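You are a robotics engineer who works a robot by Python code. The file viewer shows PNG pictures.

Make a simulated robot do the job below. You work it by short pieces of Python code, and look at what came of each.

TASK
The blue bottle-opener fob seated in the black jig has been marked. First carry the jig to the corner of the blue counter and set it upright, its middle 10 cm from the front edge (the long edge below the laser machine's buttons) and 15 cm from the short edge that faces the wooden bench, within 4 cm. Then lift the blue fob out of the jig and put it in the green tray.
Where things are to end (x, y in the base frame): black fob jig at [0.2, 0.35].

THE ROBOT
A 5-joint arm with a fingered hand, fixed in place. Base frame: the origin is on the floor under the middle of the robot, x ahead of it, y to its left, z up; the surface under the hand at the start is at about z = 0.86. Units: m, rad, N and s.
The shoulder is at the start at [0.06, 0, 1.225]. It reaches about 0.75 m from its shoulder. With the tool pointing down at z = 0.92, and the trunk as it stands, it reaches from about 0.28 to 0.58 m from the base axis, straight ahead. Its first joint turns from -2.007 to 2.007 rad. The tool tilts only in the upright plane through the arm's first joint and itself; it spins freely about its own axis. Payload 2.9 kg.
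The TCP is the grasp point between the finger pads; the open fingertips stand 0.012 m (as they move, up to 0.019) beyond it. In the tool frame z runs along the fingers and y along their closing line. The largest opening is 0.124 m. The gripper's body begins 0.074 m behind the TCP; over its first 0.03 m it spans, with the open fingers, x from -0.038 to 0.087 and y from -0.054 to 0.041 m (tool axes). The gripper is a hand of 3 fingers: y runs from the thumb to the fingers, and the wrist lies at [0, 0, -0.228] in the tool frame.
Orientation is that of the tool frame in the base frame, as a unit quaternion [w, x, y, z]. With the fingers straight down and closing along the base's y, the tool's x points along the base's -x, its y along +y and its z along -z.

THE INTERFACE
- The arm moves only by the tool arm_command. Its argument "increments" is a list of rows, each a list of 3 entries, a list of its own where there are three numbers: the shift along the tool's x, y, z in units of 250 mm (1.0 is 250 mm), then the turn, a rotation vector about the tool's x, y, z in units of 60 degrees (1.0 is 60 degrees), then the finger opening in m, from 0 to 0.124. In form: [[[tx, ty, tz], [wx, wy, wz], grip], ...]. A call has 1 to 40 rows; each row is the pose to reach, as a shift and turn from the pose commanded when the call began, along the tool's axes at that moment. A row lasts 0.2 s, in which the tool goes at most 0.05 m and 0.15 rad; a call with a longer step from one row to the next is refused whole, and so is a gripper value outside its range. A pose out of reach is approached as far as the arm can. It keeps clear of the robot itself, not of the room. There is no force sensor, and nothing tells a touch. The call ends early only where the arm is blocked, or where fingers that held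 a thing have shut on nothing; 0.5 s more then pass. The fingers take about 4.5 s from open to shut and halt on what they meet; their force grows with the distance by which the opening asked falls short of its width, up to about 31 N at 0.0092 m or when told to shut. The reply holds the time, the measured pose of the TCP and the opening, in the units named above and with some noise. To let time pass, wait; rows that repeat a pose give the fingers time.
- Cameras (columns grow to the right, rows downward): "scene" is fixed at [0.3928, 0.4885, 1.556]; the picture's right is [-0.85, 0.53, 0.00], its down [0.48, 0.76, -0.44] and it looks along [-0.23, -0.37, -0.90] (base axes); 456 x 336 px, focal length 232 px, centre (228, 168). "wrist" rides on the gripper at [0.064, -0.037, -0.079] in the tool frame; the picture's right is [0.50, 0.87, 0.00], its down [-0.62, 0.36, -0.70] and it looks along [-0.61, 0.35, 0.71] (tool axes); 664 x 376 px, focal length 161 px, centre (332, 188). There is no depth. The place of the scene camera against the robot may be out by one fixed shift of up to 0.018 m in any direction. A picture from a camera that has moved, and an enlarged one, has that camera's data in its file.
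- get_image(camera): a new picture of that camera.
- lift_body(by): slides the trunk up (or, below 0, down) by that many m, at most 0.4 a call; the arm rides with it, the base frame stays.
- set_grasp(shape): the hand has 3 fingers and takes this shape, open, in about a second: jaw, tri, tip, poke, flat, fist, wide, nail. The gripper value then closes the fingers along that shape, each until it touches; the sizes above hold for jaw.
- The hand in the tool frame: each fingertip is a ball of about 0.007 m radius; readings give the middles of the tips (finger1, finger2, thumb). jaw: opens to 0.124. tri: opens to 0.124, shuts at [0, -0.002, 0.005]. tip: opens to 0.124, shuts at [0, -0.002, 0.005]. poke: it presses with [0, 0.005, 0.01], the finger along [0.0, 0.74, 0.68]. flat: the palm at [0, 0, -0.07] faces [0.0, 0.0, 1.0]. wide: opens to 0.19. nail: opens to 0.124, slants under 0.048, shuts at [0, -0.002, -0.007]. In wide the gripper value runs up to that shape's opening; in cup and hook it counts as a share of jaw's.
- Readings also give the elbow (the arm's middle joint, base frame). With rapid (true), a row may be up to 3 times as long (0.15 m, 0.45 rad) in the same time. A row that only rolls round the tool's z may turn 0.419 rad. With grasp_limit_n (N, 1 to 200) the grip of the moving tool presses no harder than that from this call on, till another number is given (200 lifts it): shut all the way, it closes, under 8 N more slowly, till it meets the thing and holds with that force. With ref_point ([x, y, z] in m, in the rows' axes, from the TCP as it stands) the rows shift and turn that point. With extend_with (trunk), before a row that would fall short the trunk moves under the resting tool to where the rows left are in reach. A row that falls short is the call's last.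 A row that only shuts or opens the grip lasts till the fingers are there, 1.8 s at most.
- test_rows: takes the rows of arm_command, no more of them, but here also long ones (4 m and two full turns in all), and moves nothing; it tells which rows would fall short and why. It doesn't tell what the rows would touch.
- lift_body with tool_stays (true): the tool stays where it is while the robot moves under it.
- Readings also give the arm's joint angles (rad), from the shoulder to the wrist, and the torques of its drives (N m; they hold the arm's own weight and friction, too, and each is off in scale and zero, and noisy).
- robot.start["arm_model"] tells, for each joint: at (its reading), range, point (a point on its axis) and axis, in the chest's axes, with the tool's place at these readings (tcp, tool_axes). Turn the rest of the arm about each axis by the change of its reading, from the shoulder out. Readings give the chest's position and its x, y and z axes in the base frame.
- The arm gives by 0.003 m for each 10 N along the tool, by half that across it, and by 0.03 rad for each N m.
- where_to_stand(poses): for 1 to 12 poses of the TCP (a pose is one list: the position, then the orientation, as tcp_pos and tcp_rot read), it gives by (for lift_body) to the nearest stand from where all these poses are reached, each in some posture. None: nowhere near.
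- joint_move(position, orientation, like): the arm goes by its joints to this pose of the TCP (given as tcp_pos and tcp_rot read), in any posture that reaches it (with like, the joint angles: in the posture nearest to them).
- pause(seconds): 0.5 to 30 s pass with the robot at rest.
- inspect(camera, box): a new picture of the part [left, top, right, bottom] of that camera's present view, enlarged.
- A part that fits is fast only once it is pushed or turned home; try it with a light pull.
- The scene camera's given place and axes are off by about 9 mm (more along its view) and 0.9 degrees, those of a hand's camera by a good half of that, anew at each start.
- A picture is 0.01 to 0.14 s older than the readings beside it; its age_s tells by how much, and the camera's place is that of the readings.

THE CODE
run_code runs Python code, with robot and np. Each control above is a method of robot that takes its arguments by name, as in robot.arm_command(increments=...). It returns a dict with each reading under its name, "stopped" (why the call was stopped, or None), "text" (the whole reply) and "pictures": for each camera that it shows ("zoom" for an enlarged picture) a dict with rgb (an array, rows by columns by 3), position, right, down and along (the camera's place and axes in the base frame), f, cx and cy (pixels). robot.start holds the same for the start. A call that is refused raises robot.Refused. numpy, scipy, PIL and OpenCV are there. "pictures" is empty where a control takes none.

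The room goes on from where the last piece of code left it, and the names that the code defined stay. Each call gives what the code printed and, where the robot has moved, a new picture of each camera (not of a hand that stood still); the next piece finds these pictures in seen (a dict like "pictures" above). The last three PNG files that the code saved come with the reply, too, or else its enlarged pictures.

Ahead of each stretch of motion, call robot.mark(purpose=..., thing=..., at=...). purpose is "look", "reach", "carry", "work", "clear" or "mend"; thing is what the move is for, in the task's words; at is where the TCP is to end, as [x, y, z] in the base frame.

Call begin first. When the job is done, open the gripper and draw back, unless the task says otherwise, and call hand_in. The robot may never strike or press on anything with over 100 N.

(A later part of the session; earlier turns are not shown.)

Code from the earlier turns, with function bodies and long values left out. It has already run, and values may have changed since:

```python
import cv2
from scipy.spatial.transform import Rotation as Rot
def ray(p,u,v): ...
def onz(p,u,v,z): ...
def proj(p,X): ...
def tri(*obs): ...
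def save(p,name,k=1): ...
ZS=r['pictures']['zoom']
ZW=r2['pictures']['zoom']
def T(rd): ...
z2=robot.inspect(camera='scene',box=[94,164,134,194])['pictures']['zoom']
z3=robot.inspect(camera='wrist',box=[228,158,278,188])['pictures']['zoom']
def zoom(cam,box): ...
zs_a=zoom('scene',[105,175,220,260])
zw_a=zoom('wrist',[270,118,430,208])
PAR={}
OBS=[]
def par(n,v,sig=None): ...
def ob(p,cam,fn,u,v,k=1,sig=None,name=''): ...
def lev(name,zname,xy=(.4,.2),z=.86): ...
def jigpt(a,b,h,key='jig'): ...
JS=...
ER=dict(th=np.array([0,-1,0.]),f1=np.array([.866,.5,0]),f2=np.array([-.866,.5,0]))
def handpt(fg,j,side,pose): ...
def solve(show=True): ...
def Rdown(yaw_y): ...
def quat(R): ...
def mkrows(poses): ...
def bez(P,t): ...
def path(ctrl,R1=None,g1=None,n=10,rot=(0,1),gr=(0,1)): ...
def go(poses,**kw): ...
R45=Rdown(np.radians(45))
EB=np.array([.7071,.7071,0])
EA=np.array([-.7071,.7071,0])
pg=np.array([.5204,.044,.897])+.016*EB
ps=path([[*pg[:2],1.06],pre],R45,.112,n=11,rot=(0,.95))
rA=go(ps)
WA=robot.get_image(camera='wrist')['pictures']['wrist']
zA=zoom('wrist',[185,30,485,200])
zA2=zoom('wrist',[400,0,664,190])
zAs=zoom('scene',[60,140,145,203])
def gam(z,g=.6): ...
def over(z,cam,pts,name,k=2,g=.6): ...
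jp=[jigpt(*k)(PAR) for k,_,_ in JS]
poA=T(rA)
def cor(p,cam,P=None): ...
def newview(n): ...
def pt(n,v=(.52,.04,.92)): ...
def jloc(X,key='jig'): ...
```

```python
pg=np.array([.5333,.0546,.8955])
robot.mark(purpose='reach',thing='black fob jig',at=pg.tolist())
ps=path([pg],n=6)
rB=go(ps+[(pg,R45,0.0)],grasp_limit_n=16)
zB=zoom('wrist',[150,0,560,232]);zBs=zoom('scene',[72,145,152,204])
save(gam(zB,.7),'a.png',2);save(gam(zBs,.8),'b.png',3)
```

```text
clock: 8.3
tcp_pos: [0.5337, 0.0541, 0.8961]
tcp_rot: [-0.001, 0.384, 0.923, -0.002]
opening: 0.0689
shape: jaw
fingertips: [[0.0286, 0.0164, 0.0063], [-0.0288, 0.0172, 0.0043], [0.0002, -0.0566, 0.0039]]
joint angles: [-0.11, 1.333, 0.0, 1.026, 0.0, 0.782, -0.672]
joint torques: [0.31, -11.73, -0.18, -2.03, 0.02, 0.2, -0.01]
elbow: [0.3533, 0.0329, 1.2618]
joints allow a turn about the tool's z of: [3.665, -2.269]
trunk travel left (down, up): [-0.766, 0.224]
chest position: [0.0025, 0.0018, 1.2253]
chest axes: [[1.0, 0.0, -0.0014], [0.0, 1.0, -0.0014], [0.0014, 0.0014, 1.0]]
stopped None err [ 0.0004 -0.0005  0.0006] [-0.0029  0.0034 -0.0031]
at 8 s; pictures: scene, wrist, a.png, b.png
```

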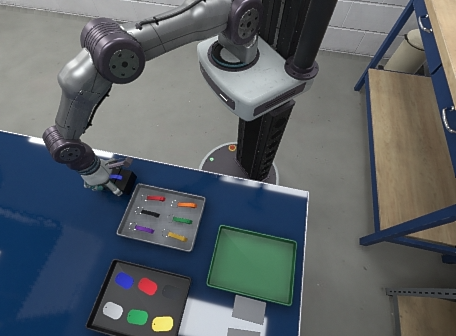

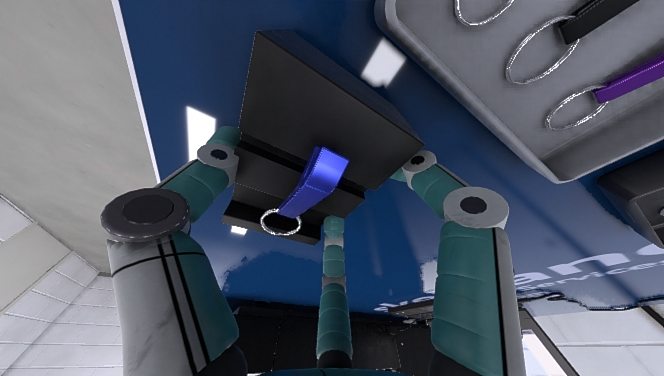

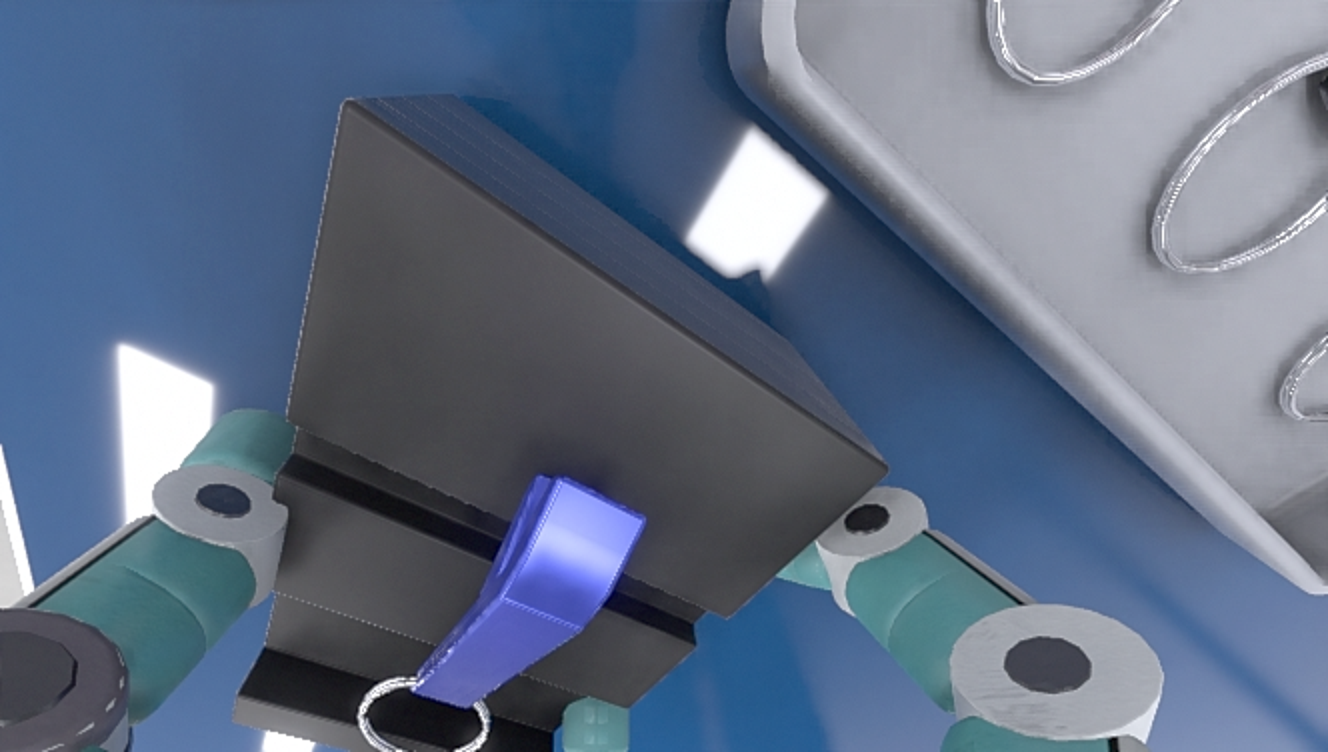

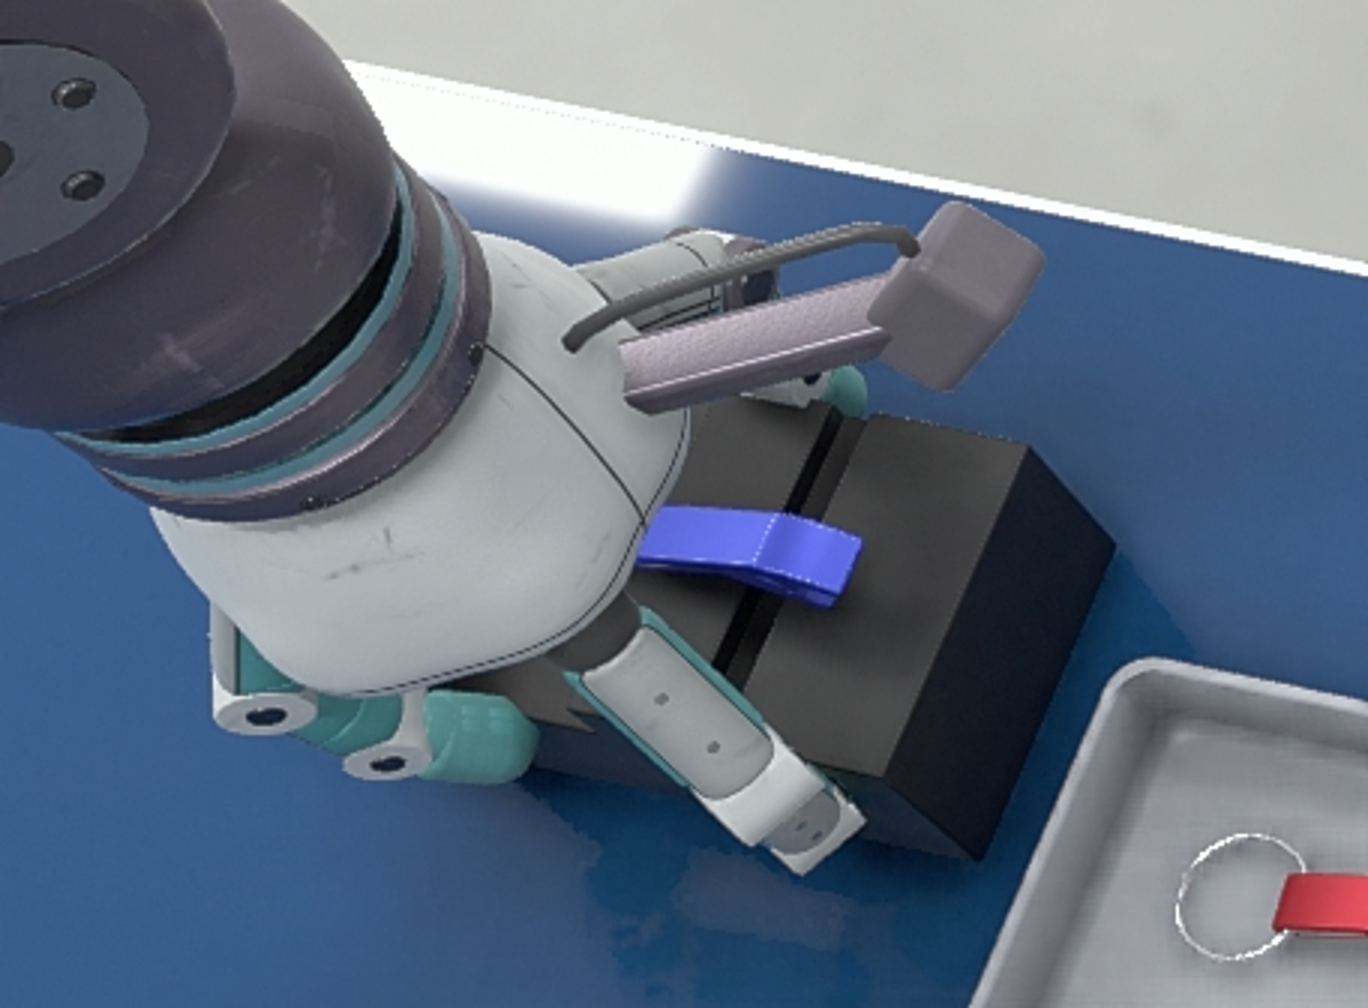

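```python
newview('wB');par('jigB',PAR['jig'].copy())
for k,uv in [((1,-1,1),(344,99)),((1,-1,0),(455,94)),((1,1,1),(889,469)),(('a4',-1,1),(287,420)),(('a4',1,1),(729,619)),(('a3',-1,'hM'),(272,497)),(('a3',1,'hM'),(697,645))]:
    ob(zB,'wB',jigpt(*k,key='jigB'),*uv,2,.4,name='B'+str(k))
for k,uv in [((1,-1,1),(1031,445)),((1,-1,0),(1116,545)),((1,1,1),(884,777)),((1,1,0),(980,862)),(('a4',-1,1),(869,413))]:
    ob(zBs,'s',jigpt(*k,key='jigB'),*uv,3,.2,name='Bs'+str(k))
solve(['wt','zc','jig','jigB','jd'])
poB=T(rB);off=PAR['jigB'][:2]-poB[0][:2];print(off)
ptgt=np.array([.2015-off[0],.3525-off[1],pg[2]])
robot.mark(purpose='carry',thing='black fob jig',at=ptgt.tolist())
rC=go(path([pg+[0,0,.045]],n=5))
zC=zoom('wrist',[150,0,560,232]);save(gam(zC,.7),'a.png',2)
```

```text
resid wB B('a3', -1, 'hM') [  4.1409 -18.4336]
cost 71.50579862570169 325
wt [-0.0009 -0.0018  0.0091] [0.0003 0.0015 0.0015]
zc [0.8643] [0.0022]
jig [0.5224 0.0426 2.3523] [0.0004 0.0003 0.0023]
jigB [0.5202 0.0382 2.3538] [0.0005 0.0004 0.0033]
jd [0.1009 0.0651 0.0448] [0.0003 0.0002 0.0004]
[-0.0135 -0.0159]
clock: 9.6
tcp_pos: [0.534, 0.053, 0.9412]
tcp_rot: [-0.002, 0.384, 0.923, -0.002]
opening: 0.0686
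shape: jaw
fingertips: [[0.0276, 0.0158, 0.0051], [-0.028, 0.0168, 0.0045], [0.0002, -0.0566, 0.0039]]
joint angles: [-0.108, 1.211, 0.0, 1.098, 0.0, 0.834, -0.674]
joint torques: [0.06, -12.19, -0.17, -2.59, 0.02, 0.13, -0.01]
elbow: [0.3434, 0.0331, 1.2988]
joints allow a turn about the tool's z of: [3.665, -2.269]
trunk travel left (down, up): [-0.766, 0.224]
chest position: [0.0026, 0.0017, 1.2253]
chest axes: [[1.0, 0.0, -0.0014], [0.0, 1.0, -0.0014], [0.0014, 0.0014, 1.0]]
stopped None err [ 0.0007 -0.0016  0.0007] [-0.0022  0.0052 -0.0031]
at 10 s; pictures: scene, wrist, a.png
```

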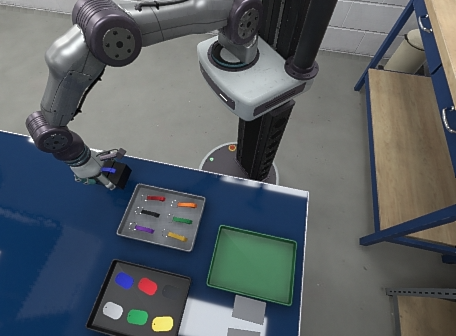

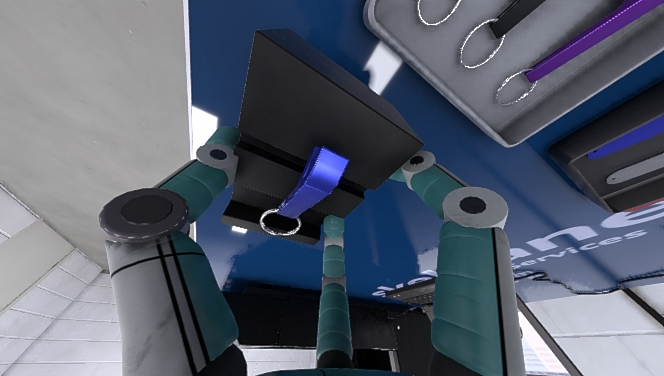

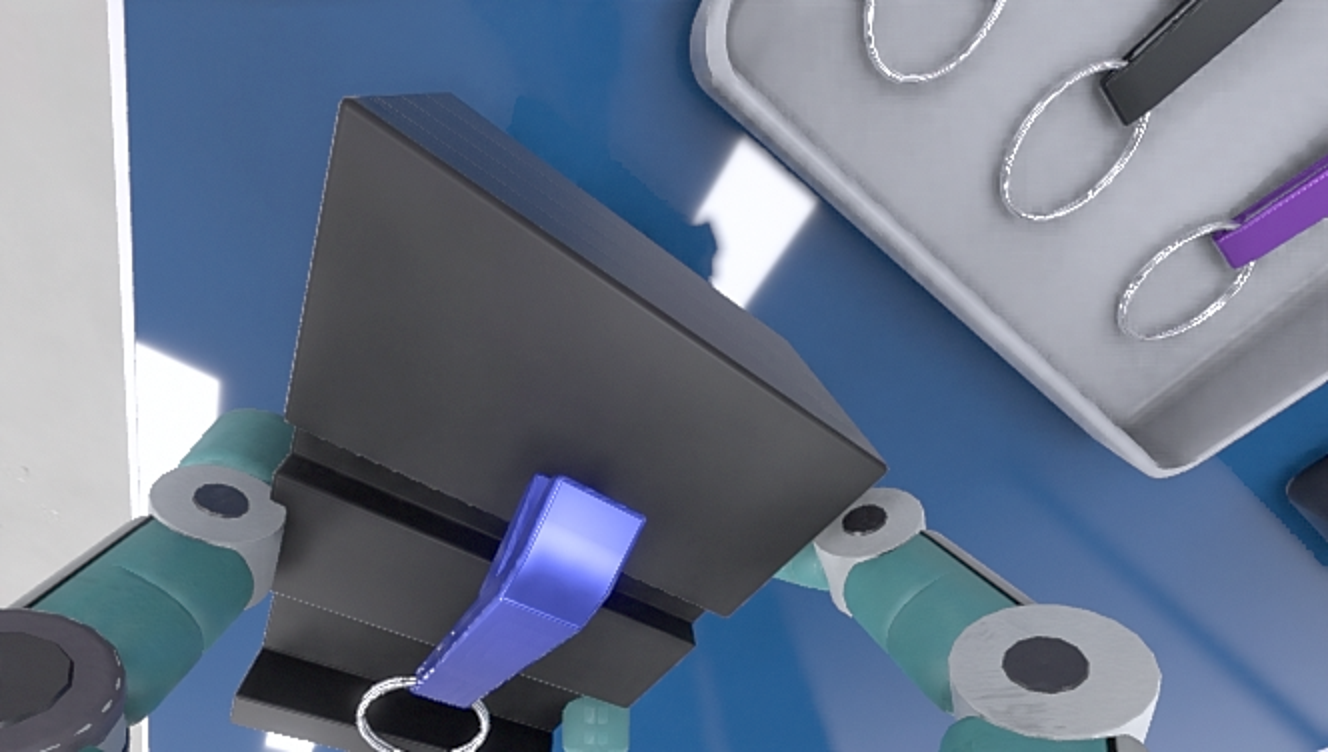

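```python
OBS[:]=[o for o in OBS if o[5]!="B('a3', -1, 'hM')"]
ps=path([pg+.04*EA+[0,0,.075],ptgt+[0,0,.07],ptgt+[0,0,.07],ptgt+[0,0,.012]],n=22)
print([(round(float((p-pg)@EA),3),round(float(p[2]-pg[2]),3)) for p,_,_ in ps])
t=robot.test_rows(increments=mkrows(ps))['text'];print(t)
if 'every row is in reach' in t:
    rD=go(ps)
    zD=zoom('wrist',[150,0,560,232]);zDs=zoom('scene',[205,160,315,241]);save(gam(zD,.7),'a.png',2);save(gam(zDs,.8),'b.png',3)
```

```text
[(0.002, 0.046), (0.009, 0.049), (0.02, 0.052), (0.036, 0.055), (0.057, 0.058), (0.081, 0.06), (0.108, 0.062), (0.138, 0.064), (0.17, 0.066), (0.203, 0.066), (0.237, 0.067), (0.271, 0.067), (0.305, 0.066), (0.337, 0.065), (0.366, 0.063), (0.394, 0.06), (0.417, 0.055), (0.436, 0.046), (0.445, 0.033), (0.447, 0.022), (0.447, 0.014), (0.447, 0.012)]
every row is in reach
fingertips at the last pose, as now bent (base frame): [[0.207, 0.398, 0.903], [0.246, 0.358, 0.904], [0.175, 0.326, 0.904]]
clock: 15.2
tcp_pos: [0.2156, 0.3666, 0.9086]
tcp_rot: [0.0, 0.384, 0.923, -0.001]
opening: 0.0685
shape: jaw
fingertips: [[0.0276, 0.0158, 0.0051], [-0.028, 0.0168, 0.0045], [0.0002, -0.0566, 0.0039]]
joint angles: [-1.169, 1.091, 0.0, 1.641, 0.0, 0.41, 0.387]
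joint torques: [0.61, -10.96, -0.16, -1.51, 0.03, 0.07, -0.05]
elbow: [0.1677, 0.2567, 1.3317]
joints allow a turn about the tool's z of: [2.618, -3.316]
trunk travel left (down, up): [-0.766, 0.224]
chest position: [0.0002, 0.0038, 1.2254]
chest axes: [[1.0, 0.0, 0.0], [0.0, 1.0, -0.0031], [0.0, 0.0031, 1.0]]
stopped None err [ 0.0006 -0.0018  0.0011] [-0.0018  0.0008 -0.0031]
at 15 s; pictures: scene, wrist, a.png, b.png
```

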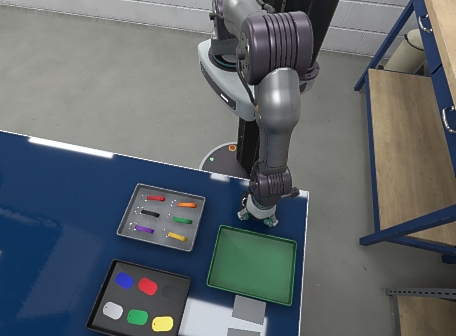

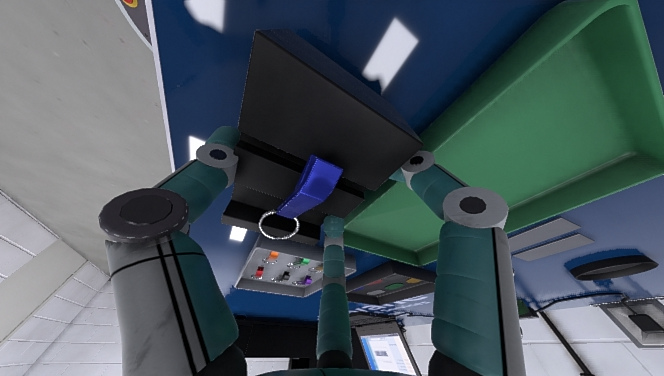

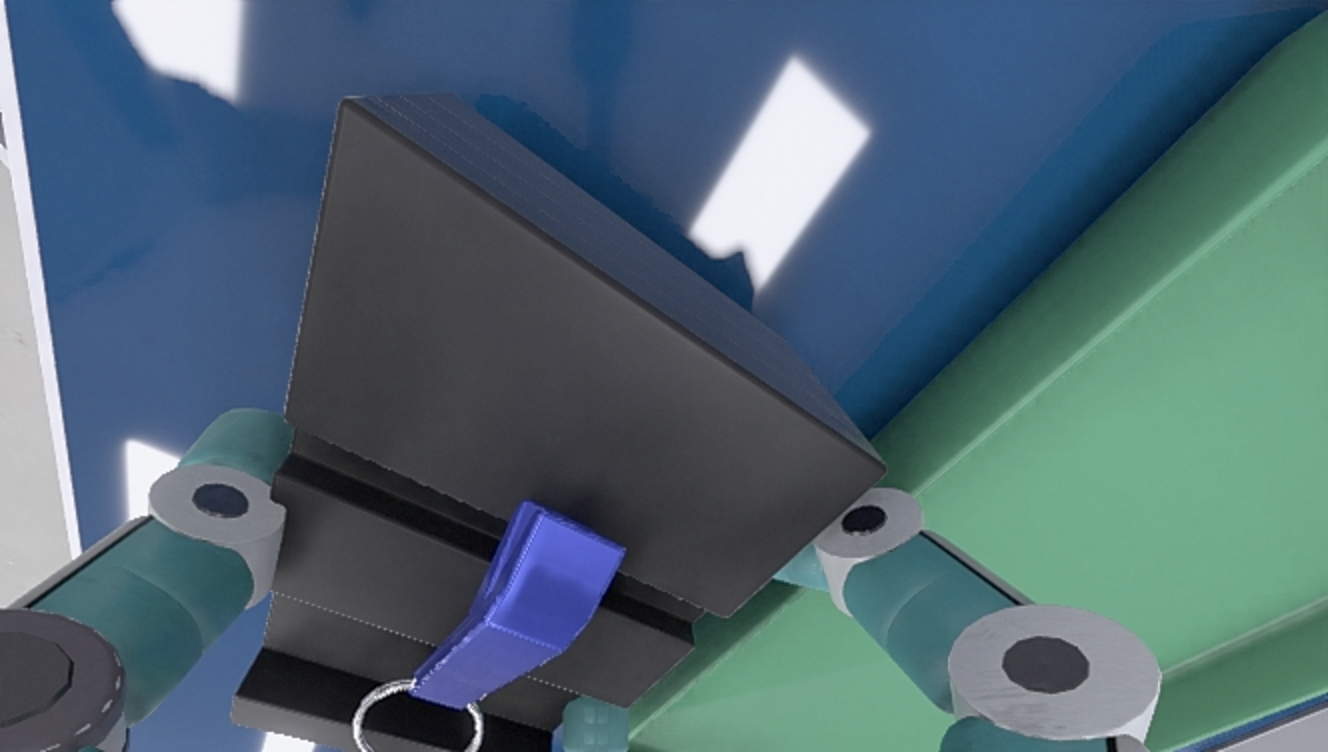

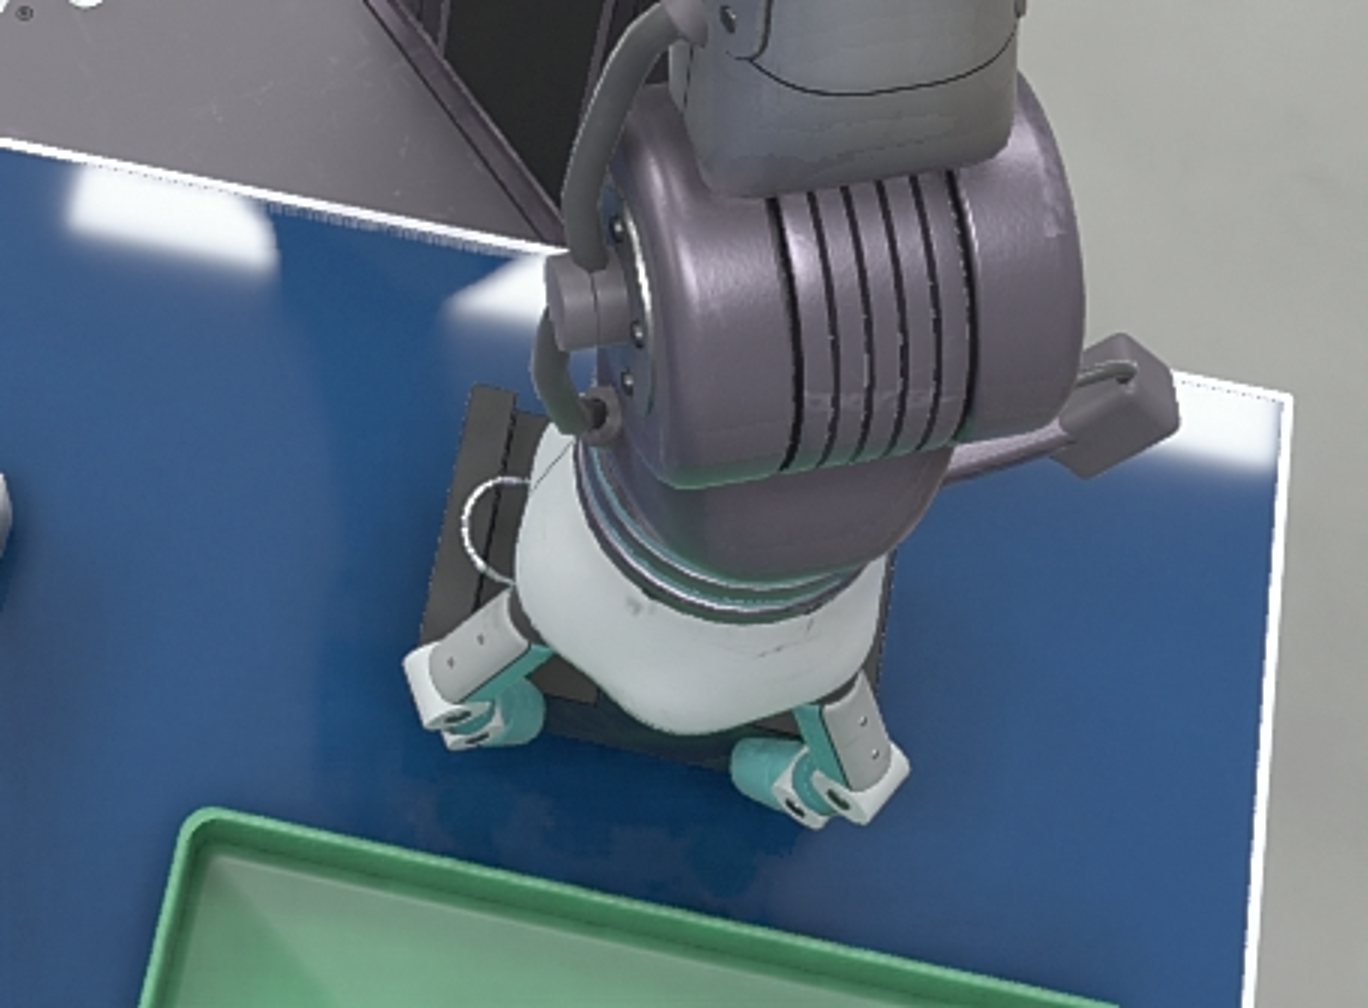

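```python
pset=ptgt+[0,0,-.0012]
robot.mark(purpose='carry',thing='black fob jig',at=pset.tolist())
rE=go(path([pset],n=4))
zE=zoom('wrist',[150,0,560,232]);save(gam(zE,.7),'a.png',2)
```

```text
clock: 16.5
tcp_pos: [0.2162, 0.3671, 0.8948]
tcp_rot: [0.0, 0.384, 0.923, -0.001]
opening: 0.0685
shape: jaw
fingertips: [[0.0284, 0.0158, 0.0046], [-0.028, 0.0168, 0.0045], [0.0004, -0.0571, 0.0035]]
joint angles: [-1.168, 1.129, 0.0, 1.623, 0.0, 0.389, 0.386]
joint torques: [-0.22, -10.15, -0.29, -0.96, 0.03, 0.08, 0.0]
elbow: [0.1716, 0.257, 1.3221]
joints allow a turn about the tool's z of: [2.618, -3.316]
trunk travel left (down, up): [-0.766, 0.224]
chest position: [0.0001, 0.0033, 1.2255]
chest axes: [[1.0, 0.0, 0.0001], [0.0, 1.0, -0.0027], [-0.0001, 0.0027, 1.0]]
stopped None err [ 0.0012 -0.0013  0.0005] [-0.0018  0.0008 -0.0031]
at 17 s; pictures: scene, wrist, a.png
```

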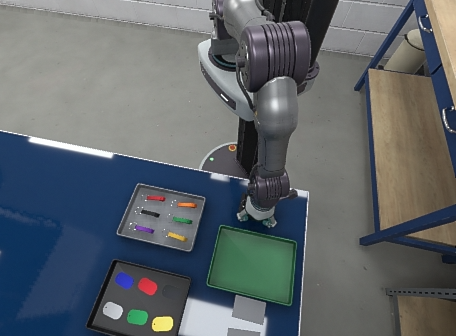

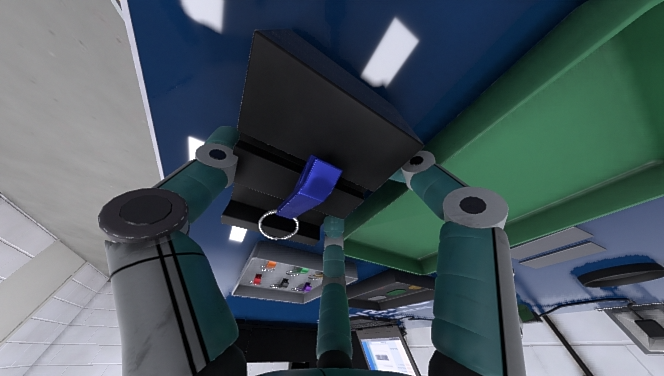

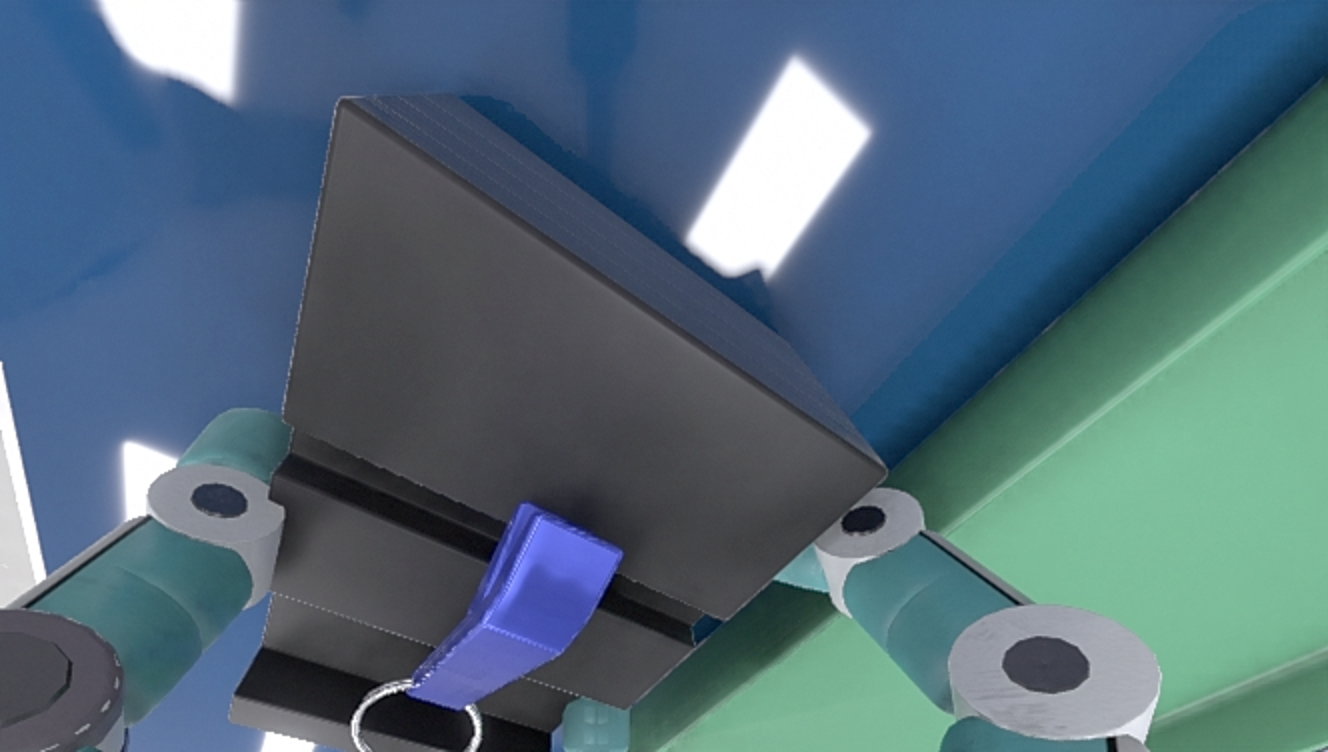

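```python
robot.mark(purpose='clear',thing='black fob jig',at=pset.tolist())
rF=go([(pset,R45,.118)])
zF=zoom('wrist',[125,18,535,250]);save(gam(zF,.6),'a.png',2)
zF2=zoom('wrist',[222,148,392,244]);save(gam(zF2,.6),'b.png',2)
zFs=zoom('scene',[220,178,298,236]);save(gam(zFs,.7),'c.png',3)
```

```text
clock: 17.9
tcp_pos: [0.2156, 0.3662, 0.8937]
tcp_rot: [0.0, 0.384, 0.923, -0.002]
opening: 0.1184
shape: jaw
fingertips: [[0.0573, 0.0332, 0.0047], [-0.0574, 0.0327, 0.005], [0.0005, -0.0671, 0.0042]]
joint angles: [-1.166, 1.131, 0.0, 1.621, 0.0, 0.389, 0.386]
joint torques: [0.08, -10.71, -0.19, -1.21, 0.02, 0.04, -0.01]
elbow: [0.1716, 0.257, 1.3221]
joints allow a turn about the tool's z of: [2.618, -3.316]
trunk travel left (down, up): [-0.766, 0.224]
chest position: [0.0001, 0.0036, 1.2254]
chest axes: [[1.0, 0.0, 0.0001], [0.0, 1.0, -0.0029], [-0.0001, 0.0029, 1.0]]
stopped None err [ 0.0006 -0.0022 -0.0006] [-0.0037  0.0015 -0.0031]
at 18 s; pictures: scene, wrist, a.png, b.png, c.png
```

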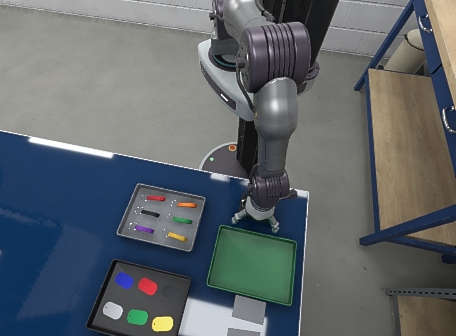

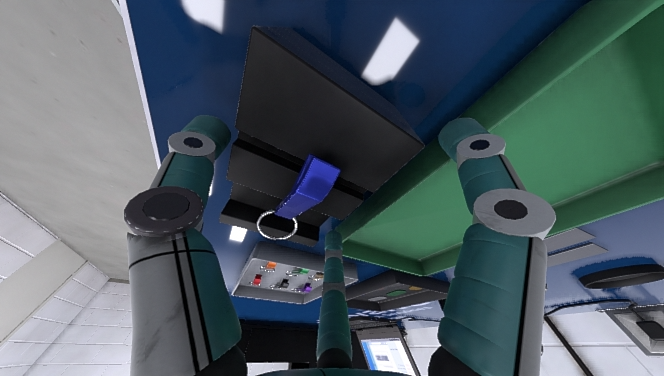

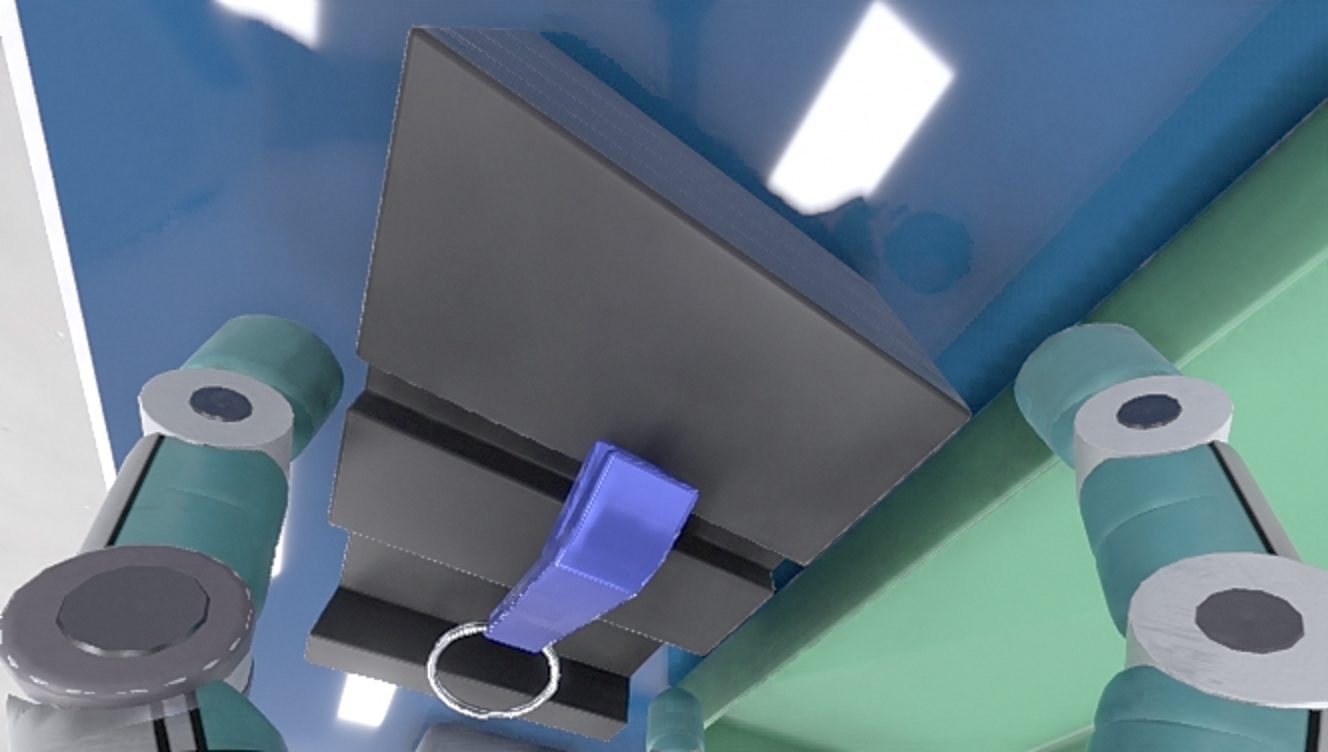

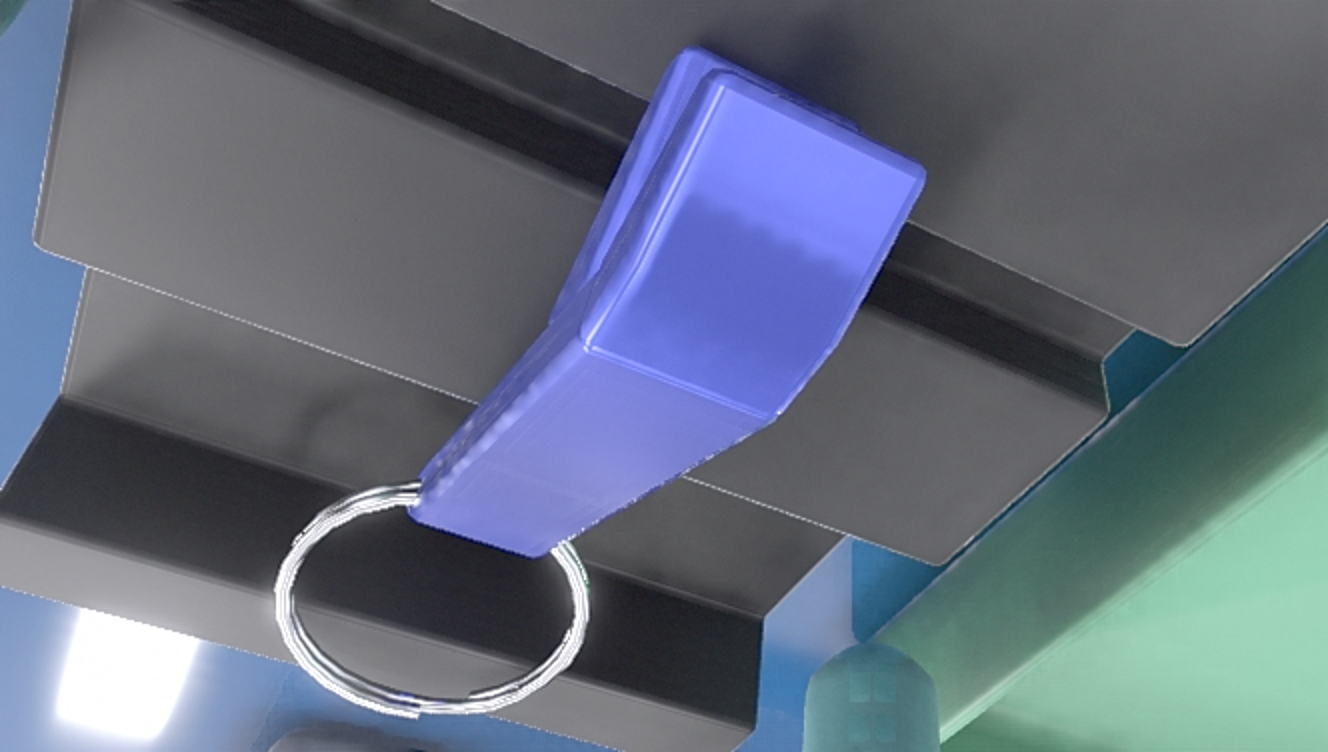

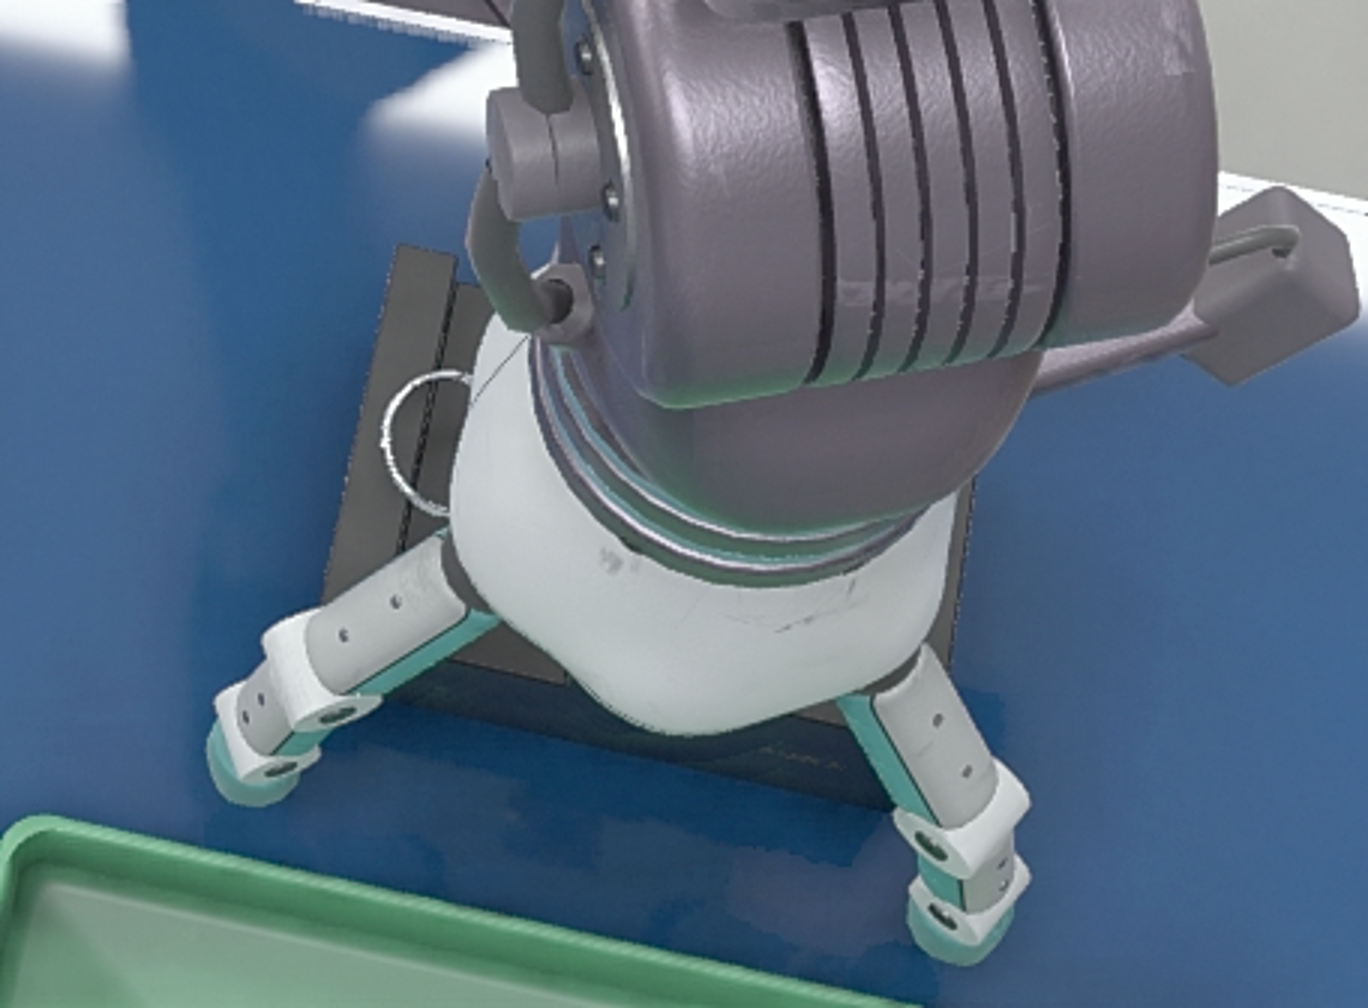

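```python
newview('wF');par('jigF',[.202,.351,2.353]);poF=T(rF)
for k,uv in [((1,-1,1),(412,25)),((1,-1,0),(536,30)),((1,1,1),(972,413)),(('a4',-1,1),(356,355)),(('a4',1,1),(806,566)),(('a3',-1,'hM'),(348,408)),(('a3',1,'hM'),(773,593)),(('a2',-1,'hM'),(328,524)),(('a2',1,'hM'),(703,656)),(('a1',-1,'hL'),(309,634)),(('a1',1,'hL'),(627,724)),(('a1',-1,'hP'),(340,586)),(('a1',1,'hP'),(630,678)),((-1,-1,'hL'),(304,661)),((-1,1,'hL'),(607,742))]:
    ob(zF,'wF',jigpt(*k,key='jigF'),*uv,2,.4,name='F'+str(k))
for k,uv in [((-1,-1,'hL'),(398,243)),(('a1',-1,'hL'),(454,253)),(('a2',1,'hP'),(568,685))]:
    ob(zFs,'s',jigpt(*k,key='jigF'),*uv,3,.25,name='Fs'+str(k))
par('J2F',PAR['J2']);par('J3F',PAR['J3'])
ob(zFs,'s',handpt('f2','J2F',-1,poF),337,713,3,name='Ff2J2');ob(zFs,'s',handpt('f2','J3F',-1,poF),281,769,3,name='Ff2J3')
ob(zFs,'s',handpt('f1','J2F',1,poF),931,846,3,name='Ff1J2');ob(zFs,'s',handpt('f1','J3F',1,poF),943,919,3,name='Ff1J3')
ob(zF,'w',handpt('th','J3F',1,poF),220,403,2,1.5,name='FthJ3');ob(zF,'w',handpt('f1','J3F',-1,poF),1149,411,2,1,name='Ff1J3');ob(zF,'w',handpt('f1','J2F',-1,poF),1249,619,2,1,name='Ff1J2')
solve(['st','sr','wt','wr','zc','jig','jigF','jd','t1','t2','t3','t4','zgreen','ztag','zring','J2F','J3F'])
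ztop=PAR['zc'][0]+PAR['jd'][2];print('ztop',ztop)
cF=cor(zF2,'wF')
for n,uv in [('ftF',(410,514)),('ftB',(541,559)),('fkF',(583,346)),('fkB',(777,419)),('fhF',(720,76)),('fhB',(926,175)),('fring',(433,599))]:
    X=onz(cF,uv[0]/2,uv[1]/2,PAR[n][2]);print(n,jloc(PAR[n]),jloc(X,'jigF'),X)
# side profile from the start pictures
def rect(z,cam,O,ea,rng=(-.045,.045),h=(-.008,.022),k=14000):
    c=cor(z,cam);A,H=np.meshgrid(np.arange(rng[0],rng[1],1/k),np.arange(h[1],h[0],-1/k))
    X=O+A[...,None]*ea+H[...,None]*np.array([0,0,1.]);d=X-c['position'];zz=d@c['along']
    u=c['cx']+c['f']*(d@c['right'])/zz-.5;v=c['cy']+c['f']*(d@c['down'])/zz-.5
    im=cv2.remap(gam(z,.7),u.astype('f4'),v.astype('f4'),cv2.INTER_CUBIC)
    for a in np.arange(-.04,.041,.01): x=int((a-rng[0])*k);cv2.line(im,(x,0),(x,im.shape[0]),(255,255,0) if abs(a)<1e-6 else (120,120,0),1)
    for a in np.arange(-.005,.021,.005): y=int((h[1]-a)*k);cv2.line(im,(0,y),(im.shape[1],y),(255,255,0) if abs(a)<1e-6 else (120,120,0),1)
    return im
O=np.array([*PAR['jig'][:2],ztop])
i1=rect(z3,'w',O-.005*EB,EA);i2=rect(z2,'s',O+.005*EB,EA)
cs=cor(zs_a,'s');a=onz(cs,508/2,451/2,PAR['zring'][0]+.002);b=onz(cs,657/2,501/2,PAR['zring'][0]+.011);e=(b-a)*[1,1,0];e/=np.linalg.norm(e)
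i3=rect(zw_a,'w',np.array([*a[:2],PAR['zc'][0]+.003])+.0223*e,e)
save(np.vstack([i1,i3]),'a.png')
```

```text
resid wF F(1, -1, 0) [-3.379  -0.1077]
cost 44.209468182283075 379
st [ 0.0016 -0.0125  0.0088] [0.001  0.0019 0.002 ]
sr [0.0129 0.0039 0.0084] [0.0026 0.0016 0.0009]
wt [-0.0011 -0.0014  0.0094] [0.0002 0.0014 0.0015]
wr [-0.0015 -0.0037 -0.007 ] [0.001  0.001  0.0014]
zc [0.8639] [0.0021]
jig [0.5226 0.0425 2.356 ] [0.0004 0.0003 0.0017]
jigF [0.2012 0.3508 2.3468] [0.0004 0.0003 0.0025]
jd [0.1011 0.065  0.0451] [0.0003 0.0001 0.0004]
t1 [0.3184 0.3368] [0.001  0.0013]
t2 [0.1675 0.4875] [0.0009 0.0014]
t3 [0.2753 0.5961] [0.0016 0.0014]
t4 [0.4266 0.446 ] [0.0012 0.0013]
zgreen [0.8874] [0.0024]
ztag [0.8693] [0.0021]
zring [0.8695] [0.0021]
J2F [ 0.0576  0.008  -0.045 ] [0.0004 0.0006 0.0021]
J3F [ 0.0655  0.0075 -0.0179] [0.0004 0.0006 0.0022]
ztop 0.9090048651423933
ftF [-0.0222 -0.005   0.0003] [-0.0233 -0.0051  0.0003] [0.2139 0.3305 0.9093]
ftB [-0.0222  0.0049  0.0011] [-0.0225  0.0051  0.0011] [0.2206 0.3383 0.9101]
fkF [ 0.0238 -0.0048  0.0165] [ 0.0178 -0.0048  0.0165] [0.1854 0.3602 0.9255]
fkB [0.0242 0.0047 0.0167] [0.0181 0.0051 0.0167] [0.1922 0.3673 0.9257]
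fhF [ 0.0374 -0.0054  0.011 ] [ 0.0307 -0.0047  0.011 ] [0.1764 0.3694 0.9201]
fhB [0.0375 0.0052 0.0106] [0.0304 0.006  0.0106] [0.1842 0.3767 0.9196]
fring [-0.0299 -0.0003  0.0006] [-0.0332 -0.0002  0.0006] [0.2243 0.3269 0.9096]
at 18 s; pictures: a.png
```

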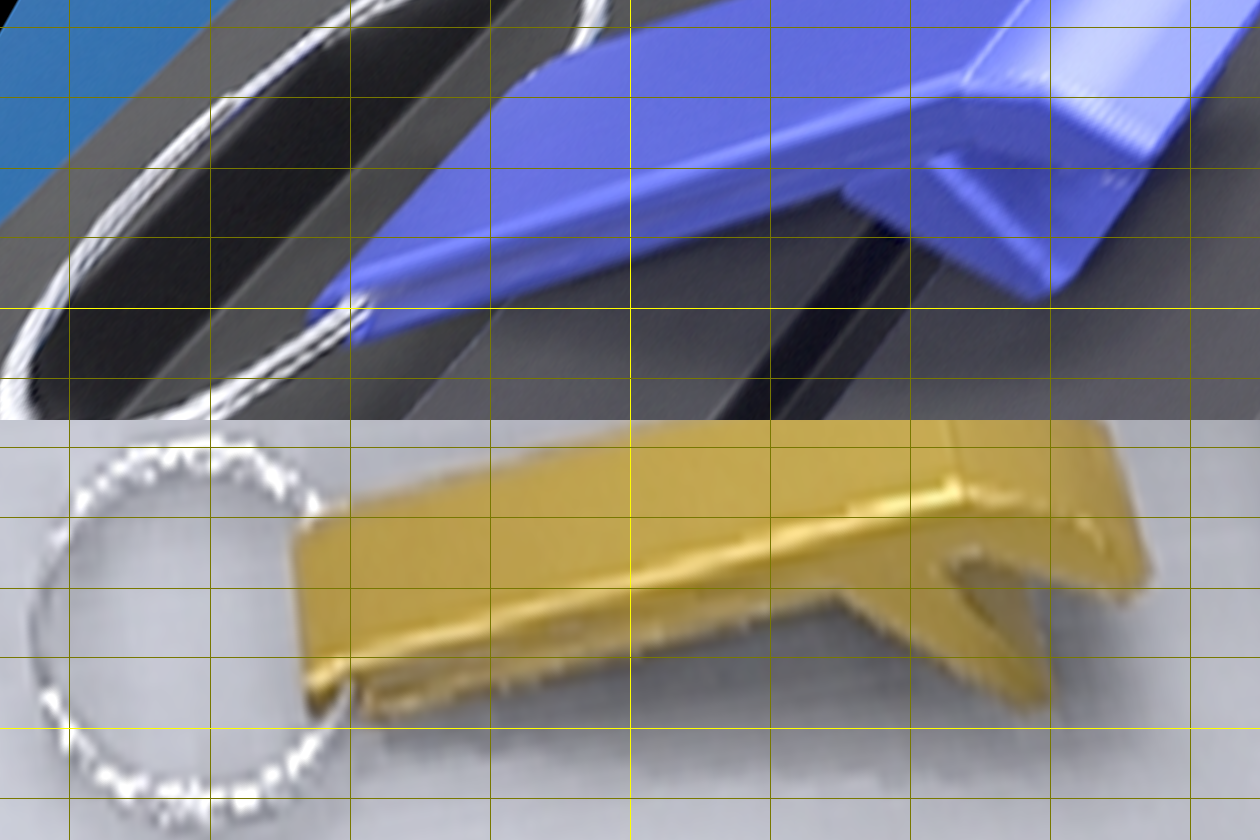

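```python
JC=np.array([*PAR['jigF'][:2],ztop])
pf=JC+.014*EA+.004*EB+[0,0,.0145]
bias=np.array([-.0005,.0015,0])
pre=pf+bias+[0,0,.021]
ps=path([pset+[0,0,.05],pset+[0,0,.056],pre],n=10)
out=[];g=.118
for p,R,_ in ps:
    if p[2]>.929: g=max(.046,g-.0145)
    out.append((p,R,g))
out[-1]=(out[-1][0],out[-1][1],.046)
for p,R,g in out: print(jloc(p,'jigF'),g)
robot.mark(purpose='reach',thing='blue fob',at=pf.tolist())
rG=go(out)
zG=zoom('wrist',[185,45,485,215]);save(gam(zG,.6),'a.png',2)
zGs=zoom('scene',[222,178,300,236]);save(gam(zGs,.7),'c.png',3)
```

```text
[ 0.0029  0.0222 -0.013 ] 0.118
[ 0.0029  0.0222 -0.0082] 0.118
[ 0.003   0.0222 -0.0007] 0.118
[0.003  0.0221 0.0088] 0.118
[0.0033 0.0217 0.0193] 0.118
[0.0042 0.0204 0.0297] 0.1035
[0.0075 0.0158 0.0368] 0.089
[0.0118 0.0097 0.0369] 0.0745
[0.0145 0.0059 0.0359] 0.06
[0.0155 0.0046 0.0355] 0.046
clock: 20.4
tcp_pos: [0.1939, 0.3627, 0.9454]
tcp_rot: [0.0, 0.384, 0.923, -0.001]
opening: 0.0509
shape: jaw
fingertips: [[0.0273, 0.0153, 0.0053], [-0.0268, 0.015, 0.0055], [0.0002, -0.0328, 0.0055]]
joint angles: [-1.215, 0.965, 0.0, 1.744, 0.0, 0.435, 0.435]
joint torques: [-0.16, -10.27, -0.18, -1.27, 0.02, 0.09, 0.02]
elbow: [0.1504, 0.2444, 1.3651]
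joints allow a turn about the tool's z of: [2.443, -3.316]
trunk travel left (down, up): [-0.766, 0.224]
chest position: [-0.0, 0.0035, 1.2254]
chest axes: [[1.0, 0.0, 0.0002], [0.0, 1.0, -0.0029], [-0.0002, 0.0029, 1.0]]
stopped None err [ 0.0002 -0.0023  0.0009] [-0.0018  0.0008 -0.0031]
at 20 s; pictures: scene, wrist, a.png, c.png
```

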